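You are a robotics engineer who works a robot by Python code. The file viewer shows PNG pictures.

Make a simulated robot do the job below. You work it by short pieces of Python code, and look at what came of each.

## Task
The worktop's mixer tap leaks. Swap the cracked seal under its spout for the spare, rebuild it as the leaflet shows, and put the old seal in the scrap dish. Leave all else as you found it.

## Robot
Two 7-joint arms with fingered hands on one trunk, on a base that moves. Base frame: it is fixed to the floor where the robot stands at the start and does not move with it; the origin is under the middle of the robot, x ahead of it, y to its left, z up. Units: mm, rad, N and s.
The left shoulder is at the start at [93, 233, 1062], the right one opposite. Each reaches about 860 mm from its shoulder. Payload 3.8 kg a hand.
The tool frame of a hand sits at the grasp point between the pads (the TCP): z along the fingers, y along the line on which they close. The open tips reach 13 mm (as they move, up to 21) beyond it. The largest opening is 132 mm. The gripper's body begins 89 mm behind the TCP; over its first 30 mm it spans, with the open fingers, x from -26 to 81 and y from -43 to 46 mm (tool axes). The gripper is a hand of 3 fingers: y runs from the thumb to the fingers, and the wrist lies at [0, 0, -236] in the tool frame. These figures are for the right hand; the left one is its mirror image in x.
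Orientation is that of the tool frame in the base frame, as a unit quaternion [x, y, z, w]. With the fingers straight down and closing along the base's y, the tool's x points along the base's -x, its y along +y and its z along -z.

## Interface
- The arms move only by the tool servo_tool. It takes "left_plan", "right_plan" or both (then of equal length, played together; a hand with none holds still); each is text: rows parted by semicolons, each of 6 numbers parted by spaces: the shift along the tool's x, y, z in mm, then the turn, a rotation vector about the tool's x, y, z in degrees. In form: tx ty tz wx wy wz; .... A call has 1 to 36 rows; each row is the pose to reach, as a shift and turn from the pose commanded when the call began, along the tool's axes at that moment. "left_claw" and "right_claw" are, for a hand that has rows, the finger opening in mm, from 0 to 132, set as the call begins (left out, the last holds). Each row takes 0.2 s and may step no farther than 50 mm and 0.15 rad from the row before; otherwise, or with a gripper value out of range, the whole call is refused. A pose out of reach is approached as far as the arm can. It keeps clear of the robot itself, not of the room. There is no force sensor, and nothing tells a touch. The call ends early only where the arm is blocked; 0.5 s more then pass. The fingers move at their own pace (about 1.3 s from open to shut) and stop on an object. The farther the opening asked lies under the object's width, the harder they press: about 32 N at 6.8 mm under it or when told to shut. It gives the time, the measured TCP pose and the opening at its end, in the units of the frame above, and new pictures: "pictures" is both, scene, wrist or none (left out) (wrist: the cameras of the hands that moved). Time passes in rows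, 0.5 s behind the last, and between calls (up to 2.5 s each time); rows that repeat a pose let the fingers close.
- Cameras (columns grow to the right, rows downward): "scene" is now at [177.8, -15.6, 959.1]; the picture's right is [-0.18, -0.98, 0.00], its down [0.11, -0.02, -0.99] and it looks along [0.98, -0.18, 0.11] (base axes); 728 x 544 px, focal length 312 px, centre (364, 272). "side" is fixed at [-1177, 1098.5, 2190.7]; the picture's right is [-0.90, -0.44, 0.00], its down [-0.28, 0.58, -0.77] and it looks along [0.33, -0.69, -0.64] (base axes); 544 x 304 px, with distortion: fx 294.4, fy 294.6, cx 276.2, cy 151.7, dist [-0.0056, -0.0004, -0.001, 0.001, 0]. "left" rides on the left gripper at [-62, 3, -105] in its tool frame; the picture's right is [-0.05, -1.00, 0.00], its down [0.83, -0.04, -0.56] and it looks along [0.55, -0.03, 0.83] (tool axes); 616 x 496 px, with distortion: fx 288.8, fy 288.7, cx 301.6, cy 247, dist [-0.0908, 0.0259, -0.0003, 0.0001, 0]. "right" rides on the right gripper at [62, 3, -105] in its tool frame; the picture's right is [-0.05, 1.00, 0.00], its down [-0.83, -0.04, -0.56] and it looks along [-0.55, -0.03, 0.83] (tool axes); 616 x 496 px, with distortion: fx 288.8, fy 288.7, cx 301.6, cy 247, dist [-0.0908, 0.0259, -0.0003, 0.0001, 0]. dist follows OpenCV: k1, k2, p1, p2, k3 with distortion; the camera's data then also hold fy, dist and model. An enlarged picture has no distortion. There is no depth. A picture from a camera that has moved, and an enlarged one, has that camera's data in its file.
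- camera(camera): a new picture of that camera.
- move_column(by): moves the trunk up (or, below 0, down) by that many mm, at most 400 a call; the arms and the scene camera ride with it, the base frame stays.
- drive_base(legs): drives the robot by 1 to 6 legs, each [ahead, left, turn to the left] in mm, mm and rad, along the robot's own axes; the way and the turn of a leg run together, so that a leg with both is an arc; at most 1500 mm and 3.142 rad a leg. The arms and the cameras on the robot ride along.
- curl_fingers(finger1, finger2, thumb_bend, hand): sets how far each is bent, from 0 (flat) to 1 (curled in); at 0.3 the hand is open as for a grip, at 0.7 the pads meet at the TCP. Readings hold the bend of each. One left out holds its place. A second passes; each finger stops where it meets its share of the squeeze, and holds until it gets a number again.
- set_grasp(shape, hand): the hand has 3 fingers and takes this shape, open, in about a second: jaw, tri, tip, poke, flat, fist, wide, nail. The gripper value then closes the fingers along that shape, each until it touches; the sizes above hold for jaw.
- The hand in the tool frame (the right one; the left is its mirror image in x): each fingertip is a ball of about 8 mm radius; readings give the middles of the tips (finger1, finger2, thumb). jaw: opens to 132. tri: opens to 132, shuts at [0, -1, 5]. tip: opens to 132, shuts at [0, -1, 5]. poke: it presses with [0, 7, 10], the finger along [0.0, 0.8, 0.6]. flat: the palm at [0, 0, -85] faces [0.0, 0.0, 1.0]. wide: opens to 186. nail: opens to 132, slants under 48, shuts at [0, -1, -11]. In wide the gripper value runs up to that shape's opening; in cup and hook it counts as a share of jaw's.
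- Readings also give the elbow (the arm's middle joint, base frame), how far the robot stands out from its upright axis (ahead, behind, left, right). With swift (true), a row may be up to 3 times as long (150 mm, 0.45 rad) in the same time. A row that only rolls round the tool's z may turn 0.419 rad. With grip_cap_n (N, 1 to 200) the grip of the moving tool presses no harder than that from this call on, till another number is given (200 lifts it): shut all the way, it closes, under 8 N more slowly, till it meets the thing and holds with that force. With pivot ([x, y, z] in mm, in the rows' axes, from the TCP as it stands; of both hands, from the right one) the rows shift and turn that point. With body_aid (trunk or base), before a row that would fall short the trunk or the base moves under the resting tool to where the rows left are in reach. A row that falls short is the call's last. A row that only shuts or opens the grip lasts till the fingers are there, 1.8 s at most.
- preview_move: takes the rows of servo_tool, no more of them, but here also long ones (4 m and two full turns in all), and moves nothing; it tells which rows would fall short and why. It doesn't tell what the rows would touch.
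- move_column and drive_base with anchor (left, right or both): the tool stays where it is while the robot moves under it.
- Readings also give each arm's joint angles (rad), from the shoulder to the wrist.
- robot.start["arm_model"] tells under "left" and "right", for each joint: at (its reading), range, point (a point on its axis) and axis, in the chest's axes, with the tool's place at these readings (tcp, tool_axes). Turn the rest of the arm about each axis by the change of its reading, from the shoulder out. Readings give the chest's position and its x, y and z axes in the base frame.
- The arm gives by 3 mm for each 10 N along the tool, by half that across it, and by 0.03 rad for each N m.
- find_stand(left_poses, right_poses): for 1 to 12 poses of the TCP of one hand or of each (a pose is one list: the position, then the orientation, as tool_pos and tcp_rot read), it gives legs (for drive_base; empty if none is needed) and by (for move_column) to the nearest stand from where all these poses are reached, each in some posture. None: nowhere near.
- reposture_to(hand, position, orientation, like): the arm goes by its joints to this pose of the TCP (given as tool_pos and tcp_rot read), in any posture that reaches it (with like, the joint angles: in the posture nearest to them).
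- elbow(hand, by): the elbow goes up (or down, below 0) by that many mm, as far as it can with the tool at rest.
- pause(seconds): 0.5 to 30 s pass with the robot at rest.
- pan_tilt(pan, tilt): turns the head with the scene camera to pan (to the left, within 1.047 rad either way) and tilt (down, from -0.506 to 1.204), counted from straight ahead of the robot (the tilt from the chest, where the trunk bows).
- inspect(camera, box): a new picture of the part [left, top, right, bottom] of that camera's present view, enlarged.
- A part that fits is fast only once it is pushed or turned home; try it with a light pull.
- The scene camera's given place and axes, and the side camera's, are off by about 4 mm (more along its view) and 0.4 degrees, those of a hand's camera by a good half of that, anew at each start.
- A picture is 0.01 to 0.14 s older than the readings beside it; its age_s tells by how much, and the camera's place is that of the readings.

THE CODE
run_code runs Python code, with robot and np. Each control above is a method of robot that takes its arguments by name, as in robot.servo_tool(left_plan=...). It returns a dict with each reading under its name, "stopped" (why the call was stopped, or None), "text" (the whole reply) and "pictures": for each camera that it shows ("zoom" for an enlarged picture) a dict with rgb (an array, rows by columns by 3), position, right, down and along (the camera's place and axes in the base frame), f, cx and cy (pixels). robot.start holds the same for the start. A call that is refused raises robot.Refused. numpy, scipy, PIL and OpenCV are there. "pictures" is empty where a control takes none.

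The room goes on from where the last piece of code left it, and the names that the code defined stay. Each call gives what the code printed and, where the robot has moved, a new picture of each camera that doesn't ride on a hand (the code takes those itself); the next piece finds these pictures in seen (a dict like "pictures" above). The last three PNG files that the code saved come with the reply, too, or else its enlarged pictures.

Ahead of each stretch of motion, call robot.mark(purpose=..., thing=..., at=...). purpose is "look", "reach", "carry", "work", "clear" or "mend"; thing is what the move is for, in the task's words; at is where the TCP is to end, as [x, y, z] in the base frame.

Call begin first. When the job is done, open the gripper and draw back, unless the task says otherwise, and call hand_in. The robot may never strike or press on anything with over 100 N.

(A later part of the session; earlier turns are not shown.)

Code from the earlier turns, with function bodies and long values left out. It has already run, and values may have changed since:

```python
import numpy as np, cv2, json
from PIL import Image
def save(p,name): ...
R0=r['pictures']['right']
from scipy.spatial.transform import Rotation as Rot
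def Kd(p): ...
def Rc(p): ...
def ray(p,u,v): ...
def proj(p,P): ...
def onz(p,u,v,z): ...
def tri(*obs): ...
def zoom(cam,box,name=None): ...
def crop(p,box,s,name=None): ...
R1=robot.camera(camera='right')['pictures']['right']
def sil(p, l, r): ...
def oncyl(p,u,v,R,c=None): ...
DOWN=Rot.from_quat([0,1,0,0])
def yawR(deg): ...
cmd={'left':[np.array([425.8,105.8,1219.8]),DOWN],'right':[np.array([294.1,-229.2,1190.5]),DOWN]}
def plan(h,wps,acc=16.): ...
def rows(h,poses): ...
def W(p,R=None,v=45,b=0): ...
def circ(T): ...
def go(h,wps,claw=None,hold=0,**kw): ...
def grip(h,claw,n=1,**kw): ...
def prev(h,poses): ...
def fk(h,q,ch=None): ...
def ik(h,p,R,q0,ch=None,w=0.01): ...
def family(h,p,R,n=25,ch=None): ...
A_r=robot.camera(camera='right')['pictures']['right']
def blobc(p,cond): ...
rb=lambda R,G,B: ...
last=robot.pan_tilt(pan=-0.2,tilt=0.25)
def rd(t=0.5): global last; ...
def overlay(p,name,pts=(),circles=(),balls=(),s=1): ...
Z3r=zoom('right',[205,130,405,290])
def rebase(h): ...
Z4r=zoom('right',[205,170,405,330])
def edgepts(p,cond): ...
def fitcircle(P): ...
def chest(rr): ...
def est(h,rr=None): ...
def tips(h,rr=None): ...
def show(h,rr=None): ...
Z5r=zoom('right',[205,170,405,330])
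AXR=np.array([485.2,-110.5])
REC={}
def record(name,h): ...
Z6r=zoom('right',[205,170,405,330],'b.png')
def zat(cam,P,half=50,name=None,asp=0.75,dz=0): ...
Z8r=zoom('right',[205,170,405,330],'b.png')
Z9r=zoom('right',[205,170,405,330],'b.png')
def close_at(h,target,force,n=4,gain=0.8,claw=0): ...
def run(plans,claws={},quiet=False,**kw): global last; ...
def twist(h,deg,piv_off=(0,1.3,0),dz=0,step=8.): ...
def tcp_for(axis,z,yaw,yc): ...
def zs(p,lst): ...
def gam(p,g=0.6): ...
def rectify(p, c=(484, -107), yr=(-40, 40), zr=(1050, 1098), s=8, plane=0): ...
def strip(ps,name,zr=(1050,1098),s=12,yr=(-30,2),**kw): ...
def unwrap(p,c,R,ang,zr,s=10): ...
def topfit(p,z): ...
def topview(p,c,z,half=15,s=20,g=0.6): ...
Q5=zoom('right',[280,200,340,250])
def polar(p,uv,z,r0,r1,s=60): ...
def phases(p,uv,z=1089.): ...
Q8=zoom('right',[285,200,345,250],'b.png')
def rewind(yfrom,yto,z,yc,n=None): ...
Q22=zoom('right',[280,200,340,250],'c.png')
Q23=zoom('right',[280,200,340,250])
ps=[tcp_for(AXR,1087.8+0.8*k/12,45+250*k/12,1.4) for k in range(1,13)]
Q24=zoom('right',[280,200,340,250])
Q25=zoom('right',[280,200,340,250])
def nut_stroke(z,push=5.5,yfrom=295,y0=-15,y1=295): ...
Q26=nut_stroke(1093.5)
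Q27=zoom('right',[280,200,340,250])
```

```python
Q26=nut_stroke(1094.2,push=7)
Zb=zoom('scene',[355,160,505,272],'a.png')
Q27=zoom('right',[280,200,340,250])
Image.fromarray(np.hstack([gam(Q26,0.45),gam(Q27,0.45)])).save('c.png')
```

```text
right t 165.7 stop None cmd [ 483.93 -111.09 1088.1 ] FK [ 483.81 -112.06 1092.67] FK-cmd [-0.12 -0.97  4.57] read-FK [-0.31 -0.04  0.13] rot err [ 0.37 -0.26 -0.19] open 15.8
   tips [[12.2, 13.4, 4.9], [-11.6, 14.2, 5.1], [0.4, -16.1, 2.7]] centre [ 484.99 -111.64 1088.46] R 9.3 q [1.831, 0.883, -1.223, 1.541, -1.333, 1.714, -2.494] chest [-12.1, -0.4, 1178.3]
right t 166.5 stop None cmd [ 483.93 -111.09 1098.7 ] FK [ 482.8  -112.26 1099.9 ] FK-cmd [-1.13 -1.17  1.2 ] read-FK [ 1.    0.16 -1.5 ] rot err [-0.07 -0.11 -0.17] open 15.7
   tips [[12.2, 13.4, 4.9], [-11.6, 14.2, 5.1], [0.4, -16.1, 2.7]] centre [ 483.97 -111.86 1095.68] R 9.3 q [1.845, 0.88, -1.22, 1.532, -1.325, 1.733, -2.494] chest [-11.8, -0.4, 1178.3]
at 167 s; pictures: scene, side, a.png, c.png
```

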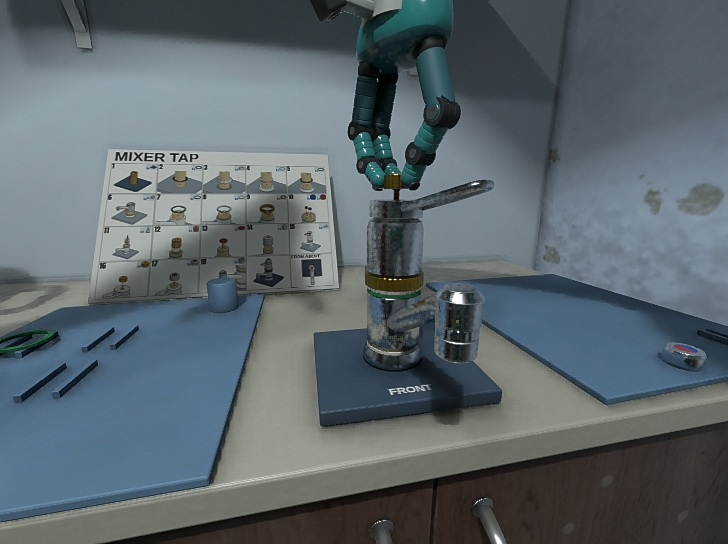

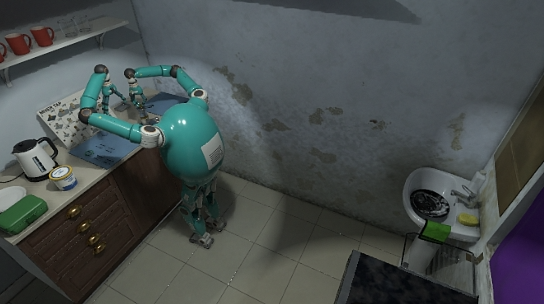

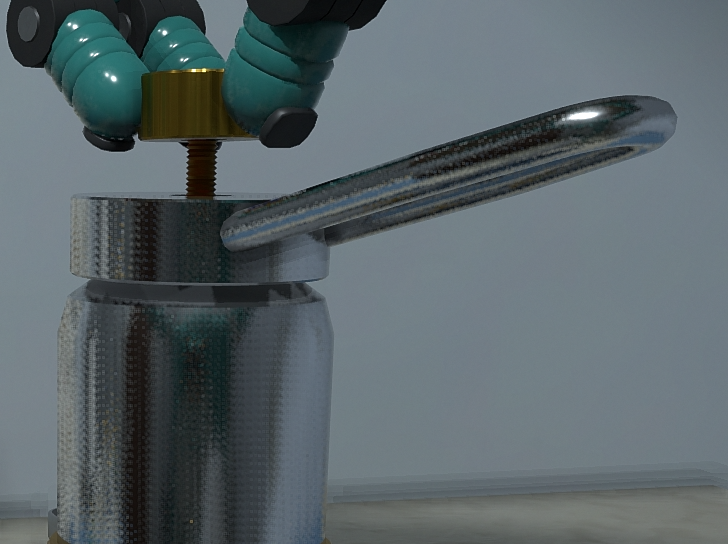

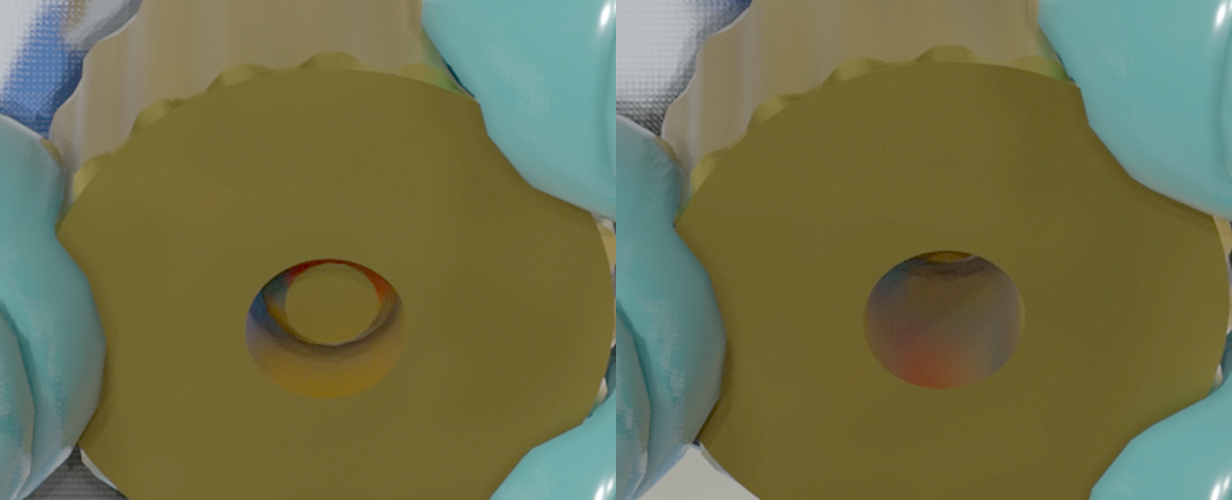

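```python
YAW={'right':295.,'left':0.}
def plan2(h,wps,acc=16.,rot=8.0):
    """wps: (p, yaw or None, v, b); the yaw is in degrees and not wrapped"""
    P=[cmd[h][0]];Y=[YAW[h]];V=[None];B=[0]
    for p,y,v,b in wps:
        P.append(np.array(p,float));Y.append(Y[-1] if y is None else y);V.append(v);B.append(b)
    n=len(P)-1;Ls=[max(np.linalg.norm(P[i+1]-P[i]),1e-6) for i in range(n)]
    X=np.c_[np.array(P),Y];pts=[];vs=[]
    fr=lambda i,j:(min(B[i]/Ls[j],0.9 if (B[j]==0 or B[j+1]==0) else 0.5) if 0<i<n else 0)
    for i in range(n):
        a=fr(i,i);b=1-fr(i+1,i)
        for t in np.linspace(a,b,60,endpoint=(i==n-1)): pts.append(X[i]+t*(X[i+1]-X[i]));vs.append(V[i+1])
        if i<n-1 and B[i+1]>0:
            c=fr(i+1,i+1);A=X[i]+b*(X[i+1]-X[i]);C=X[i+1]+c*(X[i+2]-X[i+1])
            for t in np.linspace(0,1,40,endpoint=False): pts.append((1-t)**2*A+2*t*(1-t)*X[i+1]+t*t*C);vs.append(max(V[i+1],V[i+2]))
    pts=np.array(pts);v=np.array(vs,float)
    ds=np.maximum(np.maximum(np.linalg.norm(np.diff(pts[:,:3],axis=0),axis=1),np.abs(np.diff(pts[:,3]))*45/rot),1e-7)
    v[0]=min(v[0],3);v[-1]=min(v[-1],2)
    for i in range(1,len(v)): v[i]=min(v[i],np.sqrt(v[i-1]**2+2*acc*ds[i-1]))
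    for i in range(len(v)-2,-1,-1): v[i]=min(v[i],np.sqrt(v[i+1]**2+2*acc*ds[i]))
    T=np.r_[0,np.cumsum(ds/((v[1:]+v[:-1])/2))];N=max(1,int(np.ceil(T[-1]-0.02)))
    out=[np.array([np.interp(t,T,pts[:,k]) for k in range(4)]) for t in np.linspace(0,T[-1],N+1)[1:]]
    return [(o[:3],yawR(o[3])) for o in out],Y[-1]
def mv(h,wps,claw=None,pre=0,hold=0,rot=8.0,**kw):
    ps,y=plan2(h,wps,rot=rot);ps=[tuple(cmd[h])]*pre+ps+[ps[-1]]*hold
    if rot>8.5: kw['swift']=True
    rr=run({h:ps},{h:claw},**kw);YAW[h]=y;return rr
robot.mark(purpose='carry',thing='brass nut of the lever',at=[465,-410,922.5])
p=cmd['right'][0]
mv('right',[(p+[0,0,12],None,6,0.1),(p+[0,0,32],None,20,15),((478,-240,1125),130,45,60),((465,-410,975),0,45,40),((465,-410,923.2),0,18,0)],rot=20,grip_cap_n=20)
Za=zat('scene',(465,-410,918),45,'a.png')
Zb=zoom('right',[205,170,405,330],'b.png')
Zc=zoom('scene',[355,160,505,272],'c.png')
```

```text
right t 171.1 stop None cmd [ 465.  -410.   923.2] FK [ 463.32 -410.12  924.77] FK-cmd [-1.68 -0.12  1.57] read-FK [ 0.08  0.62 -0.67] rot err [-0.01  0.24  0.24] open 15.3
   tips [[12.2, 13.4, 4.9], [-11.6, 14.2, 5.1], [0.1, -17.7, 3.9]] centre [ 463.45 -409.82  920.13] R 10.0 q [1.684, 1.464, -1.766, 1.639, -1.328, 1.204, 2.012] chest [-11.0, -0.2, 1178.2]
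at 171 s; pictures: scene, side, a.png, b.png, c.png
```

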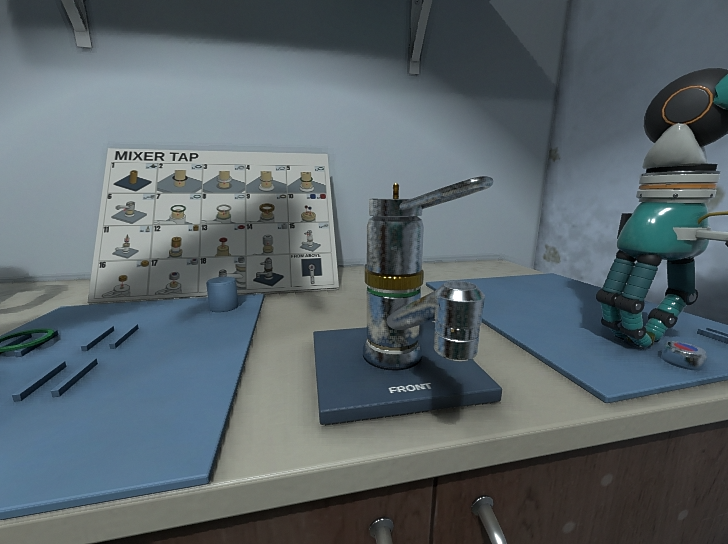

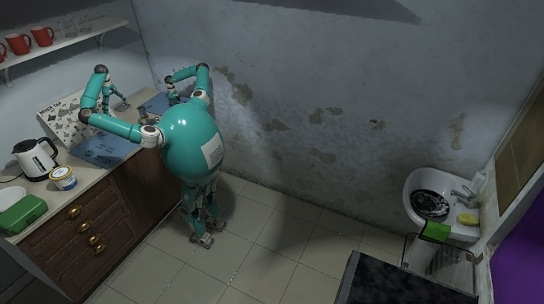

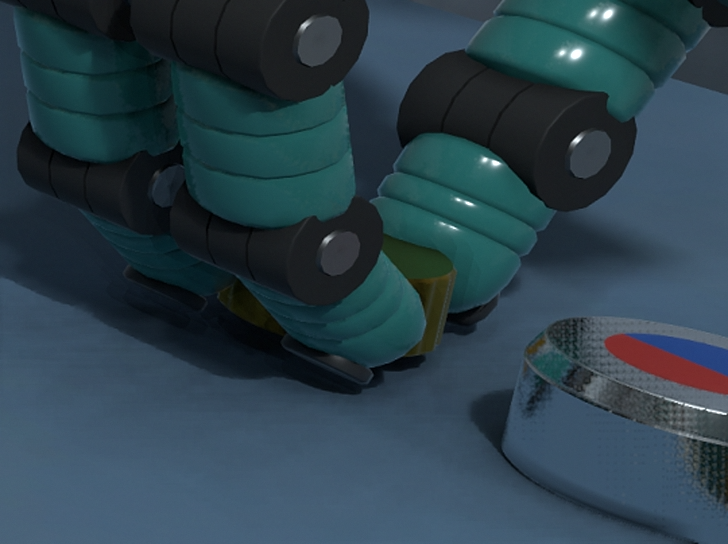

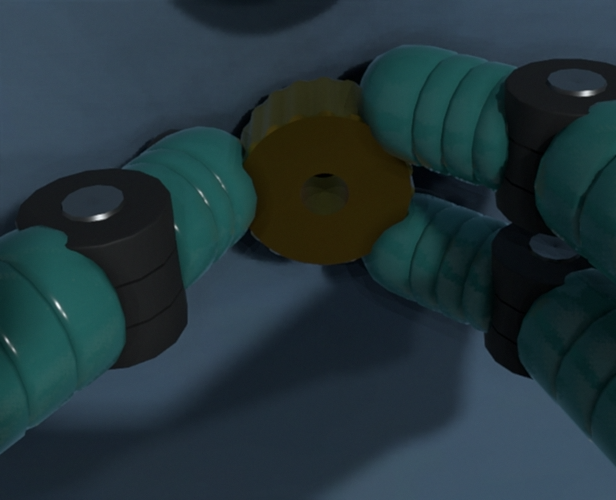

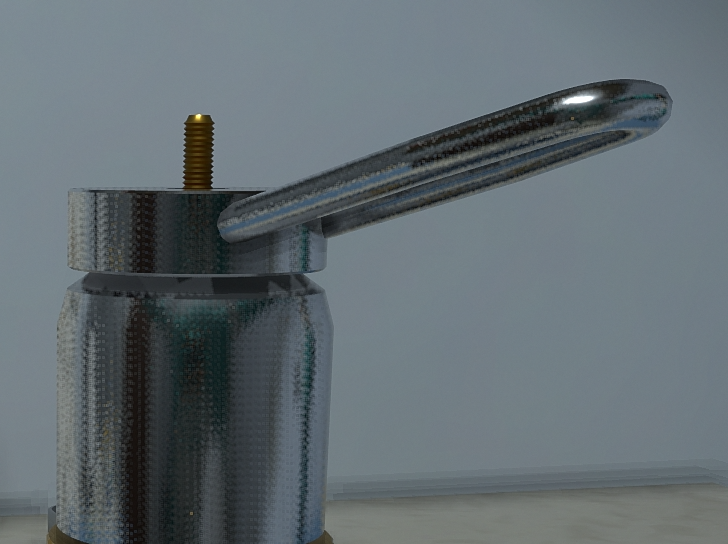

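```python
mv('right',[((465,-410,920.9),0,3,0)])
record('nut_off','right')
robot.mark(purpose='clear',thing='brass nut of the lever',at=[465,-410,960])
grip('right',36,quiet=True)
REC['nut_off']['img']=zoom('right',[205,170,405,330],'b.png')
# lever heading from its tip in the scene picture
o,w=ray(Zc,625,103);c=np.array([484,-106.8]);
ts=np.linspace(150,330,1801);P=o+ts[:,None]*w;d=np.linalg.norm(P[:,:2]-c,axis=1);i=np.argmin(np.abs(d-86)+(ts>290)*100);print(P[i],np.degrees(np.arctan2(*(c-P[i,:2])[::-1])))
hy=36.
robot.mark(purpose='reach',thing='lever of the tap',at=[485.5,-111,1073])
p,_=tcp_for(AXR,1073.5,hy,0.5)
mv('right',[((465,-410,985),0,35,45),((478,-240,1135),hy/2,45,60),((p[0],p[1],1135),hy,45,25),(p,hy,14,0)],claw=64,pre=0)
Za=zoom('scene',[335,165,465,262],'a.png')
Zb=zoom('right',[170,60,440,300],'c.png')
```

```text
right t 171.6 stop None cmd [ 465.  -410.   920.9] FK [ 463.68 -410.37  923.58] FK-cmd [-1.32 -0.37  2.68] read-FK [ 0.32  0.67 -0.68] rot err [-0.    0.1   0.23] open 15.3
   tips [[12.2, 13.4, 4.9], [-11.6, 14.2, 5.1], [0.1, -17.7, 3.9]] centre [ 463.82 -410.06  918.95] R 10.0 q [1.681, 1.464, -1.766, 1.639, -1.33, 1.199, 2.012] chest [-11.0, -0.1, 1178.2]
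[ 408.16 -147.4  1089.56] 28.159199837346478
right t 176.5 stop None cmd [ 485.49 -110.9  1073.5 ] FK [ 484.67 -113.47 1073.62] FK-cmd [-0.82 -2.57  0.12] read-FK [ 0.63  0.67 -1.72] rot err [-0.2  -0.27 -0.17] open 63.8
   tips [[11.3, 40.3, 5.5], [-12.0, 38.4, 5.3], [-0.2, -40.4, 3.7]] centre [ 482.2  -114.87 1068.72] R 32.8 q [2.025, 0.916, -1.573, 1.567, -1.175, 1.489, 1.972] chest [-11.2, -0.1, 1178.4]
at 176 s; pictures: scene, side, b.png, a.png, c.png
```

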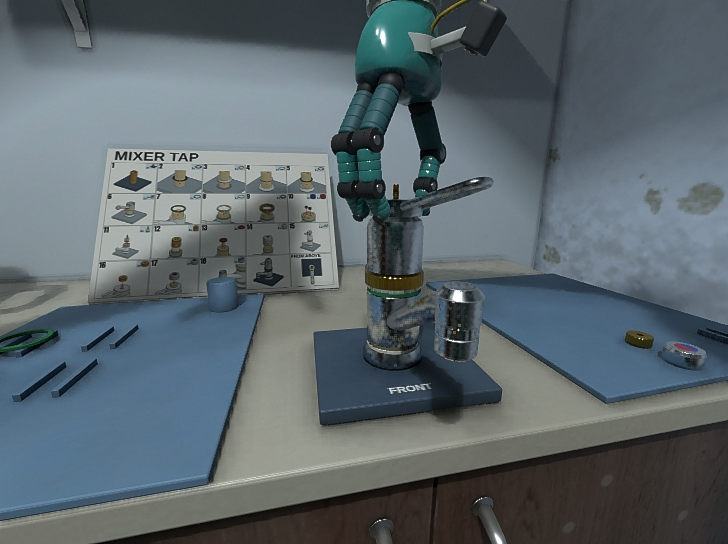

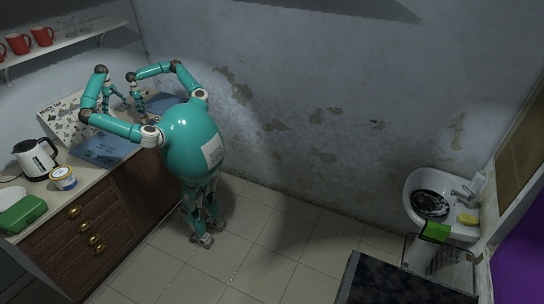

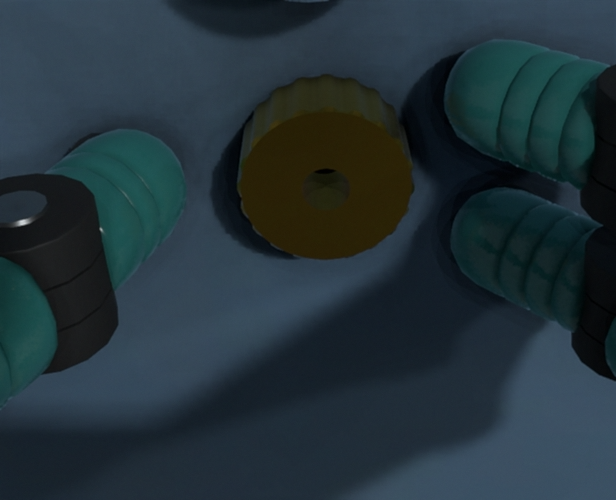

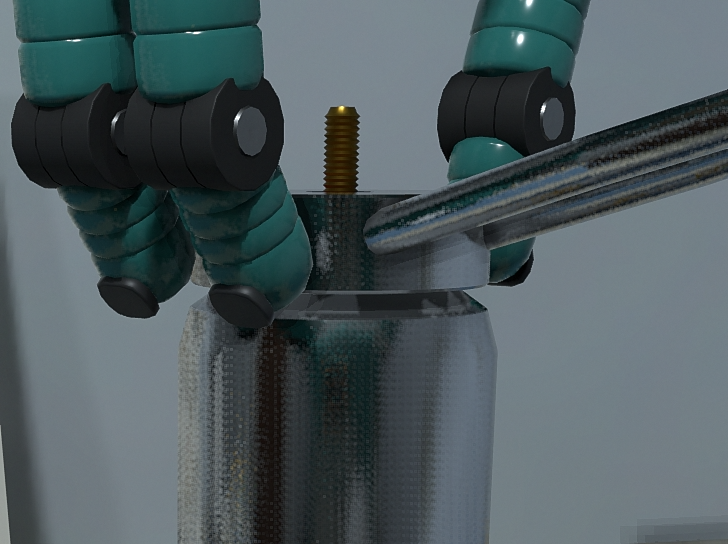

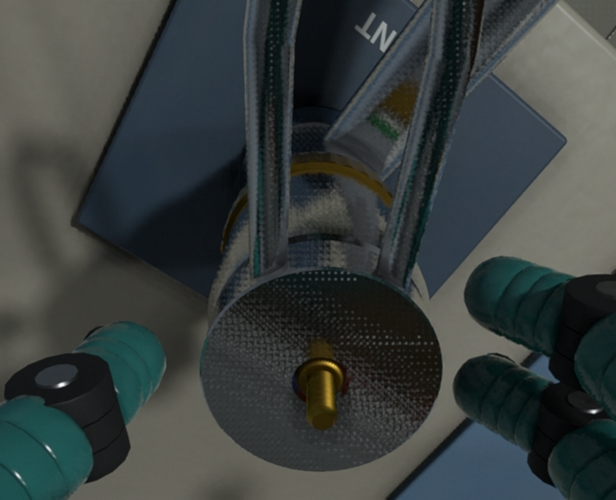

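```python
# fixed mount of the right camera in the tool frame (averaged over pictures taken with the tool straight down, yaw 0)
ps_=[R0,R1,A_r,Z3r,Z4r,Z5r,Z6r,Z8r,Z9r,REC['lever_on']['img'],REC['nut_off']['img']]
Rm=Rot.concatenate([DOWN.inv()*Rot.from_matrix(Rc(p)) for p in ps_]).mean().as_matrix();print(Rm.T.round(4))
MOUNT={'right':[np.array([62.3,4.6,-105.]),Rm]}
def toolpic(h,p):
    q=dict(p);t,Rm=MOUNT[h];q['position']=t;q['right'],q['down'],q['along']=Rm[:,0],Rm[:,1],Rm[:,2];return q
def txy(h,p,u,v,zt): return onz(toolpic(h,p),u,v,zt)
for n,p in (('Z5r',Z5r),('Z6r',Z6r),('Z8r',Z8r)):
    E=edgepts(p,rb)[::3];P=np.array([txy('right',p,u,v,-2) for u,v in E]);print(n,np.round(fitcircle(P),2))
print('nut',txy('right',REC['nut_on']['img'],325,187,1.2),txy('right',Q5,342,326,1.5),txy('right',Q22,330,328,0.5),txy('right',Q8,302,322,0.5))
print('lever',txy('right',REC['lever_on']['img'],317,311,-15.5))
```

```text
[[-0.05  1.    0.  ]
 [-0.83 -0.04 -0.56]
 [-0.56 -0.03  0.83]]
Z5r [-1.13  4.26  9.01  0.06]
Z6r [-1.4   4.03  9.01  0.07]
Z8r [-1.75  4.07  9.01  0.07]
nut [0.24 5.25 1.2 ] [-1.63  6.34  1.5 ] [-1.1  5.8  0.5] [-0.85  6.75  0.5 ]
lever [ -1.12   4.1  -15.5 ]
at 176 s; pictures: none, as the robot has not moved
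```

```python
MOUNT['right'][0]=np.array([63.5,1.1,-105.])
s_=txy('right',Zb,321,378,-3.8);k=(txy('right',Zb,268,60,-10)+txy('right',Zb,449,68,-10))/2
hd=np.degrees(np.arctan2((k-s_)[1],(k-s_)[0]));print('stem in tool',s_,'loop direction in tool',hd)
def shift_tool(h,dx,dy,dz=0):
    return cmd[h][0]+cmd[h][1].apply([dx,dy,0])+[0,0,dz]
ylev=36-hd   # lever heading in the world
p=shift_tool('right',s_[0],s_[1]-0.6,0.3);print(p,ylev)
run({'right':[(p,yawR(ylev+1.5))]*3},{'right':0},grip_cap_n=32);YAW['right']=ylev+1.5
robot.mark(purpose='work',thing='lever of the tap',at=[485,-111,1084])
run({'right':twist('right',-(ylev+1.5),piv_off=(0,0.6,0),step=12)});YAW['right']=0
record('lever_on','right');REC['lever_on']['img']=zoom('right',[170,60,440,300],'c.png');REC['lever_on']['scene']=zoom('scene',[335,165,465,262],'a.png')
p=cmd['right'][0]
mv('right',[(p+[0,0,9],0,2.5,0)])
Za=zoom('scene',[335,165,465,262],'b.png')
```

```text
stem in tool [-0.73  1.99 -3.8 ] loop direction in tool 7.015794660102103
[ 485.27 -109.35 1073.8 ] 28.984205339897898
right t 177.5 stop None cmd [ 485.27 -109.35 1073.8 ] FK [ 484.85 -111.05 1073.1 ] FK-cmd [-0.42 -1.69 -0.7 ] read-FK [ 0.75 -0.35  0.2 ] rot err [-0.17 -0.17  0.23] open 43.7
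   tips [[11.7, 28.1, 4.8], [-12.0, 28.4, 4.7], [-0.9, -32.7, 4.6]] centre [ 485.86 -111.72 1068.37] R 23.6 q [2.03, 0.909, -1.581, 1.562, -1.169, 1.484, 2.061] chest [-11.2, -0.1, 1178.4]
right t 178.7 stop None cmd [ 484.96 -109.44 1073.8 ] FK [ 484.1  -110.32 1073.92] FK-cmd [-0.86 -0.88  0.12] read-FK [ 0.9   0.82 -0.52] rot err [-0.25 -0.1   0.15] open 41.6
   tips [[11.3, 27.8, 5.4], [-12.2, 28.0, 4.7], [0.0, -28.4, 4.6]] centre [ 484.79 -109.37 1068.98] R 21.4 q [2.068, 0.906, -1.635, 1.562, -1.136, 1.456, 2.583] chest [-11.1, -0.2, 1178.4]
right t 179.8 stop None cmd [ 484.96 -109.44 1082.8 ] FK [ 484.12 -110.56 1083.4 ] FK-cmd [-0.84 -1.13  0.6 ] read-FK [ 1.28 -0.94 -2.  ] rot err [-0.19 -0.15  0.08] open 41.6
   tips [[11.3, 27.8, 5.4], [-12.2, 28.0, 4.7], [0.0, -28.4, 4.6]] centre [ 484.82 -109.61 1078.47] R 21.4 q [2.08, 0.909, -1.628, 1.552, -1.126, 1.473, 2.578] chest [-11.2, -0.1, 1178.5]
at 180 s; pictures: scene, side, c.png, a.png, b.png
```

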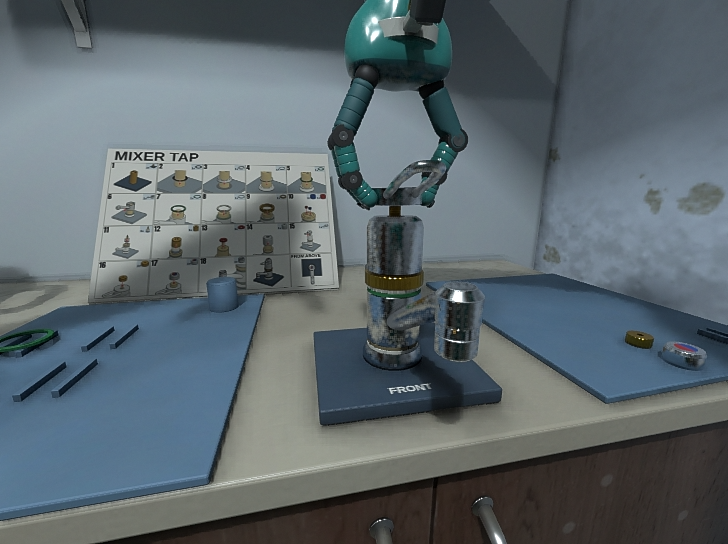

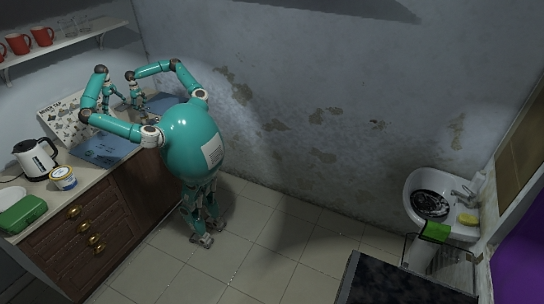

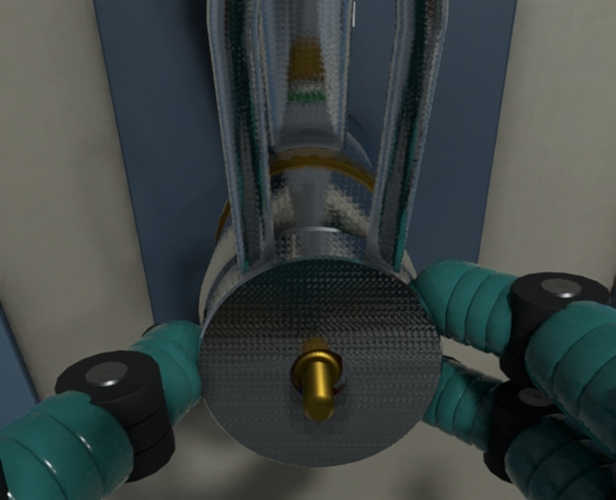

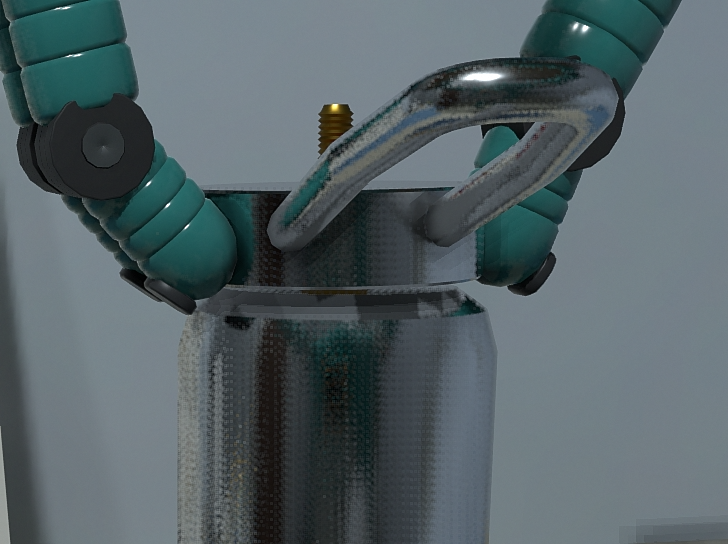

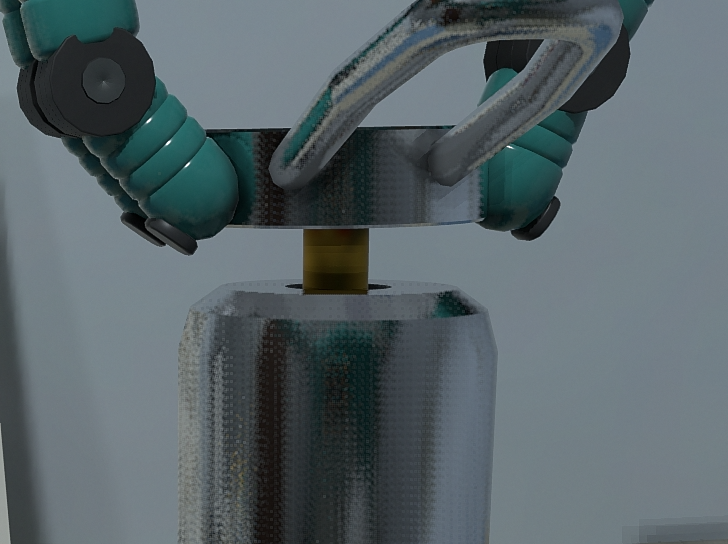

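```python
robot.mark(purpose='carry',thing='lever of the tap',at=[505,-320,923])
p=cmd['right'][0]
mv('right',[(p+[0,0,24],0,9,0.1),(p+[0,0,45],0,25,18),((500,-250,1110),0,45,60),((505,-320,980),0,45,40),((505,-320,922.2),0,16,0)])
Za=zat('scene',(480,-320,922),70,'a.png')
Zb=zoom('right',[170,60,440,300],'b.png')
Zc=zoom('scene',[335,165,465,262],'c.png')
```

```text
right t 183.1 stop None cmd [ 505.  -320.   922.2] FK [ 504.19 -323.14  923.55] FK-cmd [-0.81 -3.14  1.35] read-FK [-0.19  0.24 -0.05] rot err [-0.22 -0.05  0.1 ] open 41.7
   tips [[11.3, 27.8, 5.4], [-12.2, 28.0, 4.7], [-0.2, -29.2, 2.7]] centre [ 504.88 -322.59  919.25] R 21.8 q [1.712, 1.232, -1.745, 1.564, -1.33, 1.216, 2.182] chest [-12.1, -1.0, 1179.1]
at 183 s; pictures: scene, side, a.png, b.png, c.png
```

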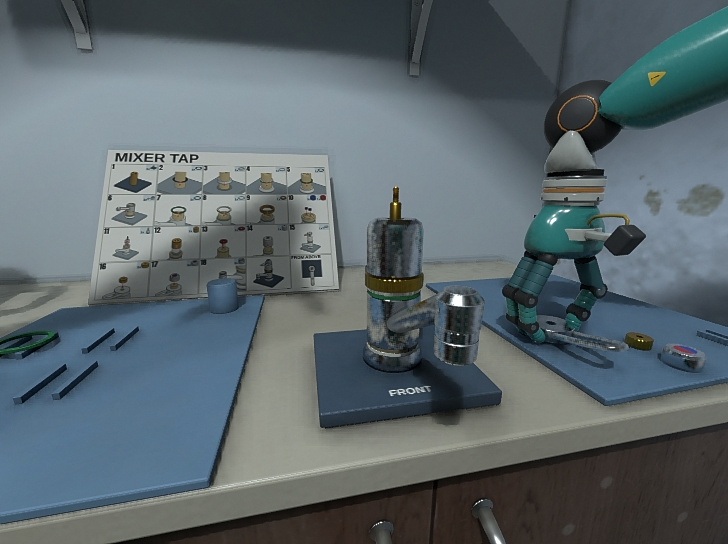

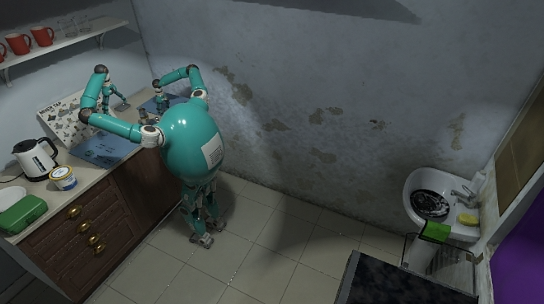

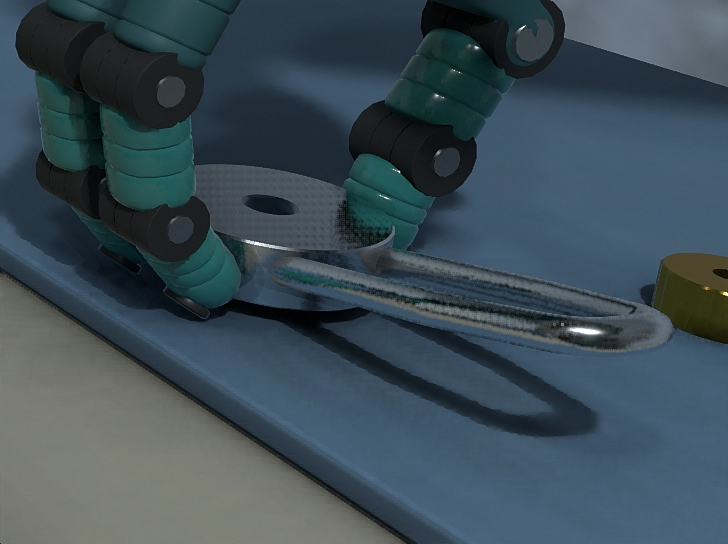

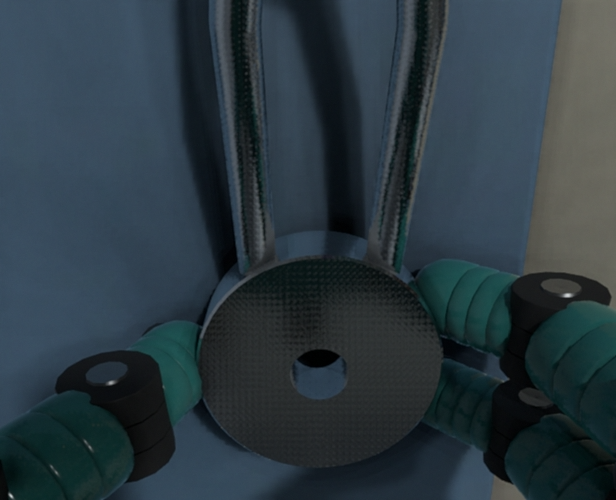

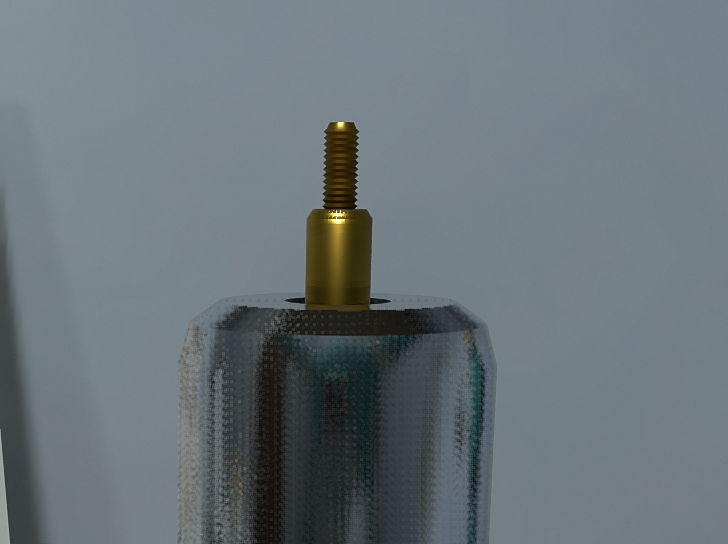

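```python
record('lever_off','right')
robot.mark(purpose='clear',thing='lever of the tap',at=[505,-320,980])
grip('right',62,quiet=True)
REC['lever_off']['img']=zoom('right',[170,60,440,300],'b.png')
robot.mark(purpose='reach',thing='chrome dome of the tap',at=[485.2,-110.5,1044])
mv('right',[((505,-320,985),0,35,45),((495,-240,1125),0,45,60),((485.2,-110.5,1125),0,45,25),((485.2,-110.5,1044),0,18,0)],claw=70)
Za=zoom('scene',[315,165,485,292],'a.png')
Zb=zoom('right',[170,130,440,370],'c.png')
```

```text
right t 187.5 stop None cmd [ 485.2 -110.5 1044. ] FK [ 485.54 -114.16 1042.04] FK-cmd [ 0.34 -3.66 -1.96] read-FK [-0.24  0.46  1.06] rot err [-0.02  0.02  0.01] open 68.8
   tips [[12.4, 42.5, 4.6], [-11.9, 43.3, 4.5], [0.4, -44.2, 3.2]] centre [ 486.7  -113.97 1037.93] R 36.4 q [2.026, 0.909, -1.656, 1.595, -1.171, 1.398, 2.597] chest [-9.8, -0.9, 1176.9]
at 187 s; pictures: scene, side, b.png, a.png, c.png
```

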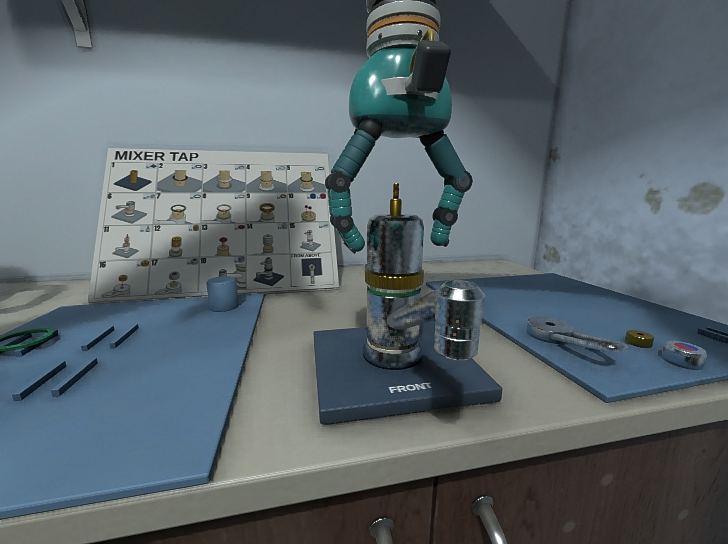

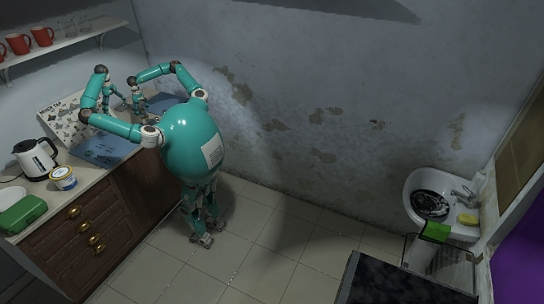

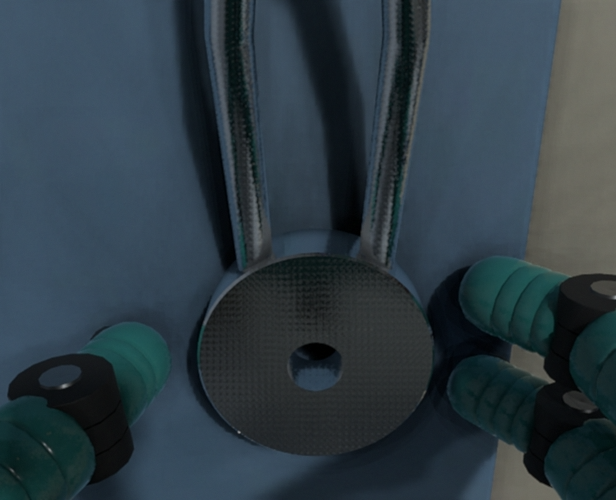

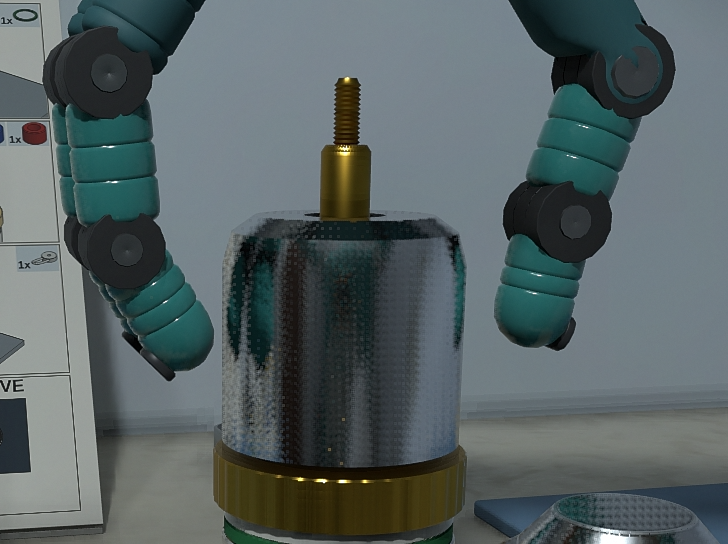

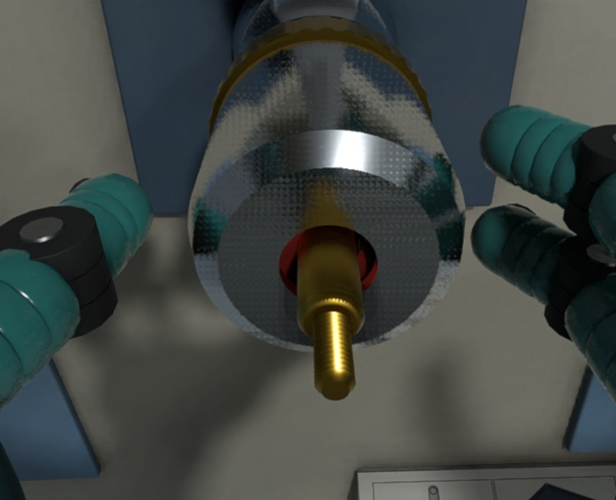

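```python
def pose(h,rr=None):
    rr=rr or last
    return (est(h,rr)[0]+np.array(rr[h+'_tool_pos']))/2
s_=txy('right',Zb,328,262,-19.3);print(s_, pose('right')+cmd['right'][1].apply([s_[0],s_[1],0]))
cmd['right'][0]=cmd['right'][0]+[0,-2.2,0]
p=shift_tool('right',s_[0],s_[1]-0.5,0)
run({'right':[(p,DOWN)]*3},{'right':0},grip_cap_n=25)
record('dome_on','right');REC['dome_on']['img']=zoom('right',[170,130,440,370],'c.png');REC['dome_on']['scene']=zoom('scene',[315,165,485,292],'a.png')
robot.mark(purpose='work',thing='chrome dome of the tap',at=[485,-111,1051])
mv('right',[(p+[0,0,7],0,2.5,0)])
Za=zoom('scene',[315,165,485,292],'b.png')
```

```text
[  2.     2.84 -19.3 ] [ 483.42 -111.09 1042.57]
right t 188.5 stop None cmd [ 483.2  -110.36 1044.  ] FK [ 483.9  -112.07 1043.  ] FK-cmd [ 0.7  -1.71 -1.  ] read-FK [-1.3  -0.23  0.2 ] rot err [ 0.03 -0.12  0.  ] open 49.0
   tips [[11.6, 31.1, 4.6], [-12.1, 32.0, 5.1], [-0.7, -35.0, 4.4]] centre [ 485.38 -112.73 1038.31] R 26.3 q [2.03, 0.908, -1.655, 1.602, -1.171, 1.396, 2.606] chest [-9.8, -1.1, 1176.8]
right t 189.4 stop None cmd [ 483.2  -110.36 1051.  ] FK [ 483.32 -110.97 1051.6 ] FK-cmd [ 0.13 -0.61  0.6 ] read-FK [ 0.38  1.07 -0.6 ] rot err [-0.06 -0.15 -0.12] open 46.2
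   tips [[12.0, 29.3, 5.3], [-12.1, 30.4, 4.9], [0.2, -31.6, 3.4]] centre [ 484.74 -110.67 1047.06] R 23.9 q [2.042, 0.908, -1.649, 1.595, -1.162, 1.412, 2.606] chest [-10.1, -0.7, 1177.4]
at 189 s; pictures: scene, side, c.png, a.png, b.png
```

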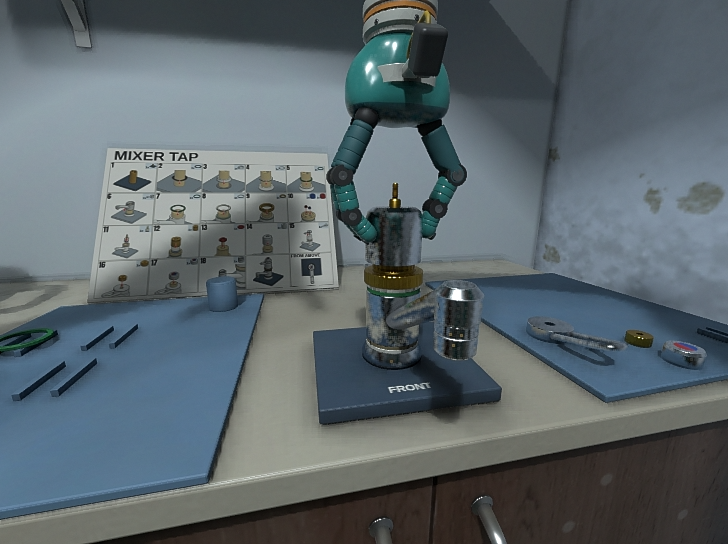

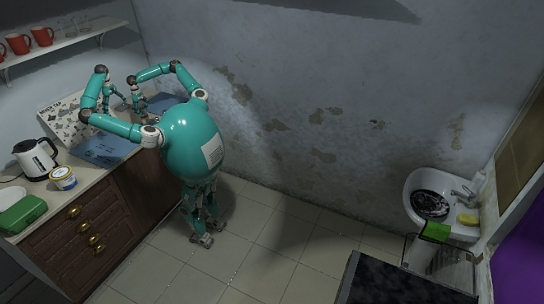

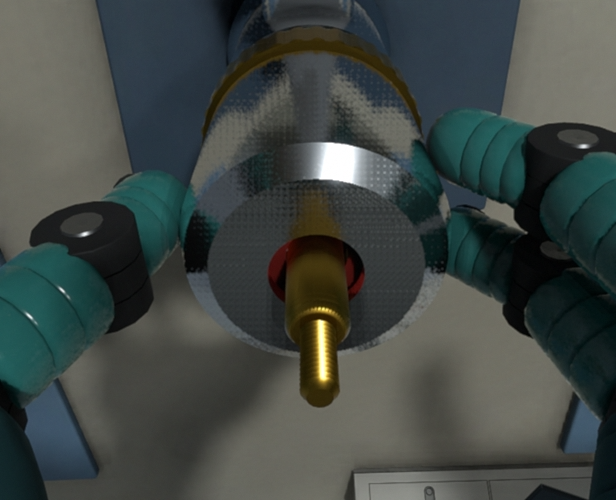

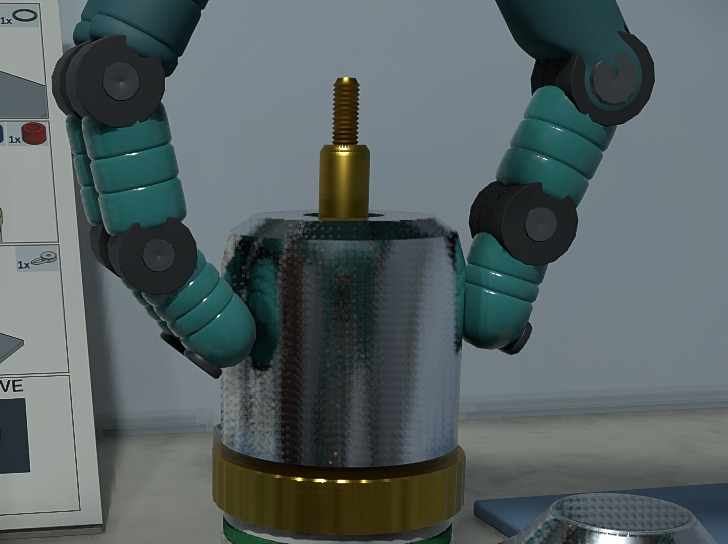

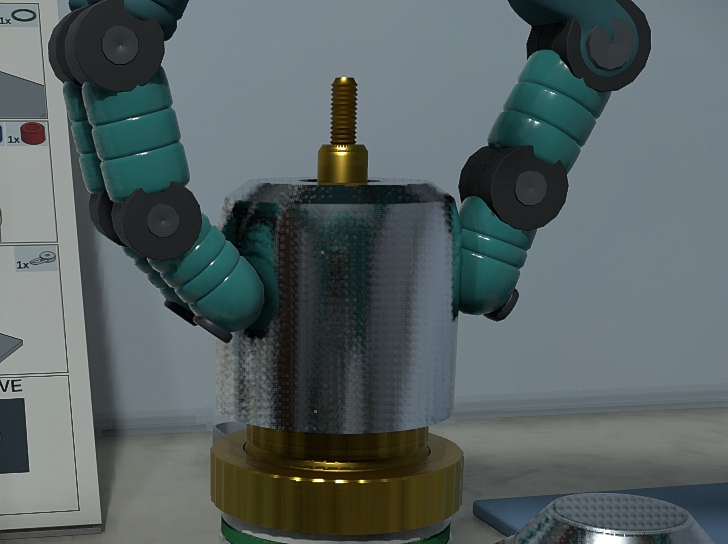

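```python
robot.mark(purpose='carry',thing='chrome dome of the tap',at=[528,-412,938])
p=cmd['right'][0]+[0.4,-0.5,0]
mv('right',[(p+[0,0,45],0,12,0.1),(p+[0,0,105],0,28,22),((505,-260,1135),0,45,70),((528,-412,1000),0,45,40),((528,-412,938.3),0,16,0)])
Za=zat('scene',(528,-412,925),50,'a.png')
Zc=zoom('scene',[335,175,465,302],'c.png')
```

```text
right t 193.2 stop None cmd [ 528.  -412.   938.3] FK [ 526.8  -408.07  940.39] FK-cmd [-1.2   3.93  2.09] read-FK [ 0.3  -2.03  0.01] rot err [ 0.01 -0.1  -0.04] open 46.0
   tips [[12.0, 29.3, 5.3], [-12.1, 30.4, 4.9], [0.2, -31.6, 3.4]] centre [ 528.21 -407.77  935.86] R 23.9 q [1.688, 1.283, -1.744, 1.326, -1.251, 1.272, 1.887] chest [-12.3, 1.1, 1178.9]
at 193 s; pictures: scene, side, a.png, c.png
```

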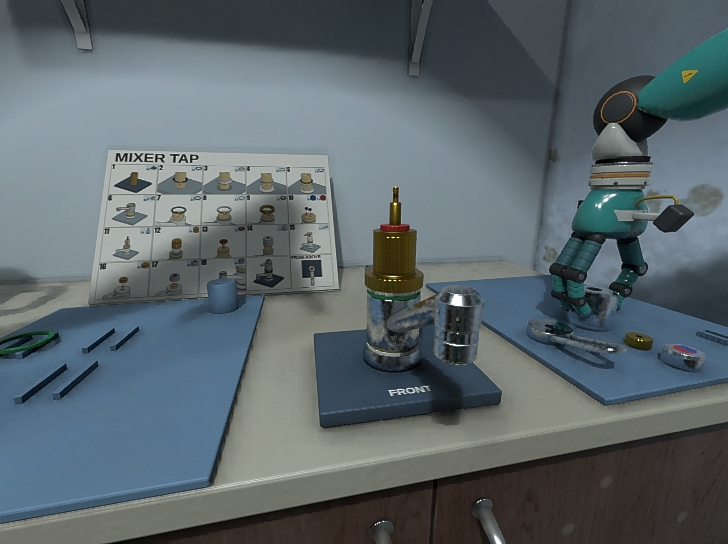

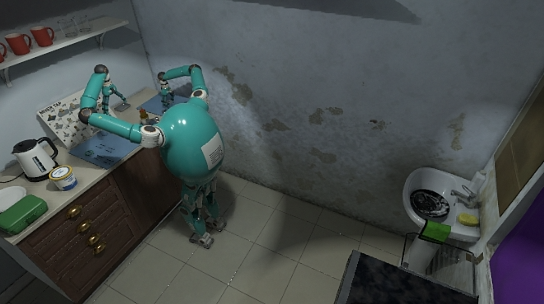

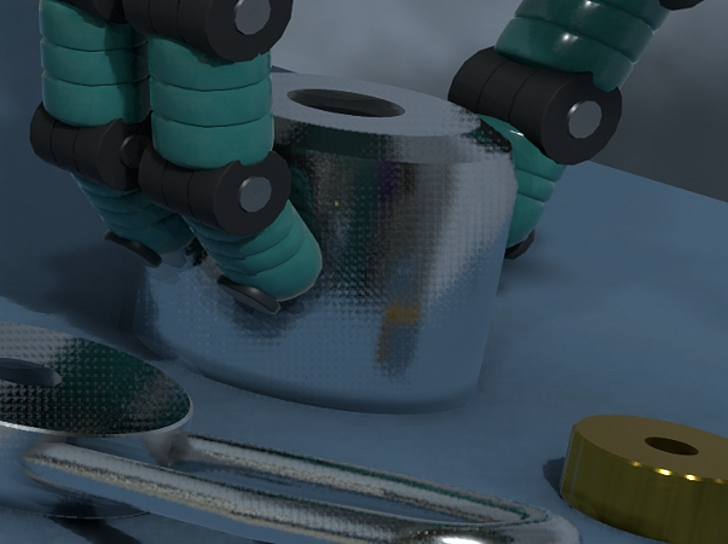

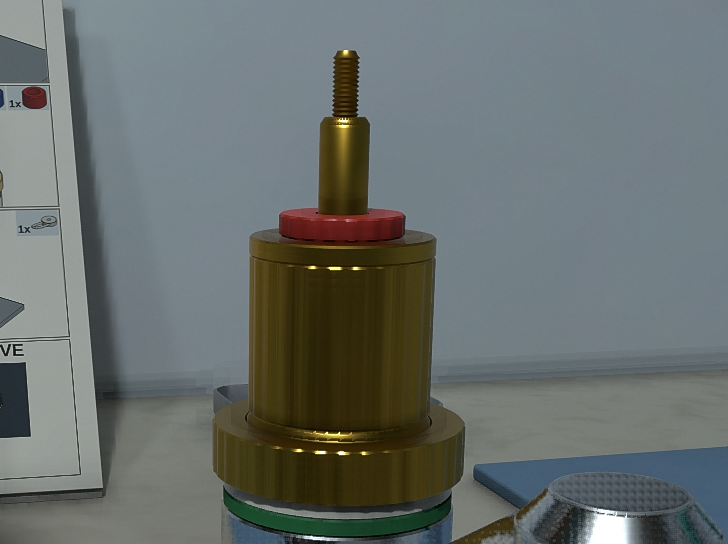

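```python
record('dome_off','right')
robot.mark(purpose='clear',thing='chrome dome of the tap',at=[528,-412,990])
grip('right',66,quiet=True)
REC['dome_off']['img']=zoom('right',[170,130,440,370],'b.png')
Zs=zoom('scene',[360,205,430,257],'a.png')
def grid(p,name,yr=(-35,35),zr=(990,1095),s=7,c=(484.5,-107),plane=0):
    im=rectify(p,c=c,yr=yr,zr=zr,s=s,plane=plane).copy();im=(255*(im/255.)**0.75).astype(np.uint8)
    for z in range(int(zr[0]),int(zr[1])):
        v=int((zr[1]-z)*s)
        if z%5==0 and 0<=v<im.shape[0]: im[v,::6]=(255,0,0);cv2.putText(im,str(z),(2,v-2),0,0.4,(255,255,0))
    for y in range(int(yr[0]),int(yr[1])):
        if y%10==0: u=int((y-yr[0])*s);im[::6,u]=(0,255,255);cv2.putText(im,str(y),(u+2,12),0,0.4,(0,255,255))
    Image.fromarray(im).save(name)
grid(Zc,'c.png',s=9)
```

```text
at 194 s; pictures: scene, side, b.png, a.png, c.png
```

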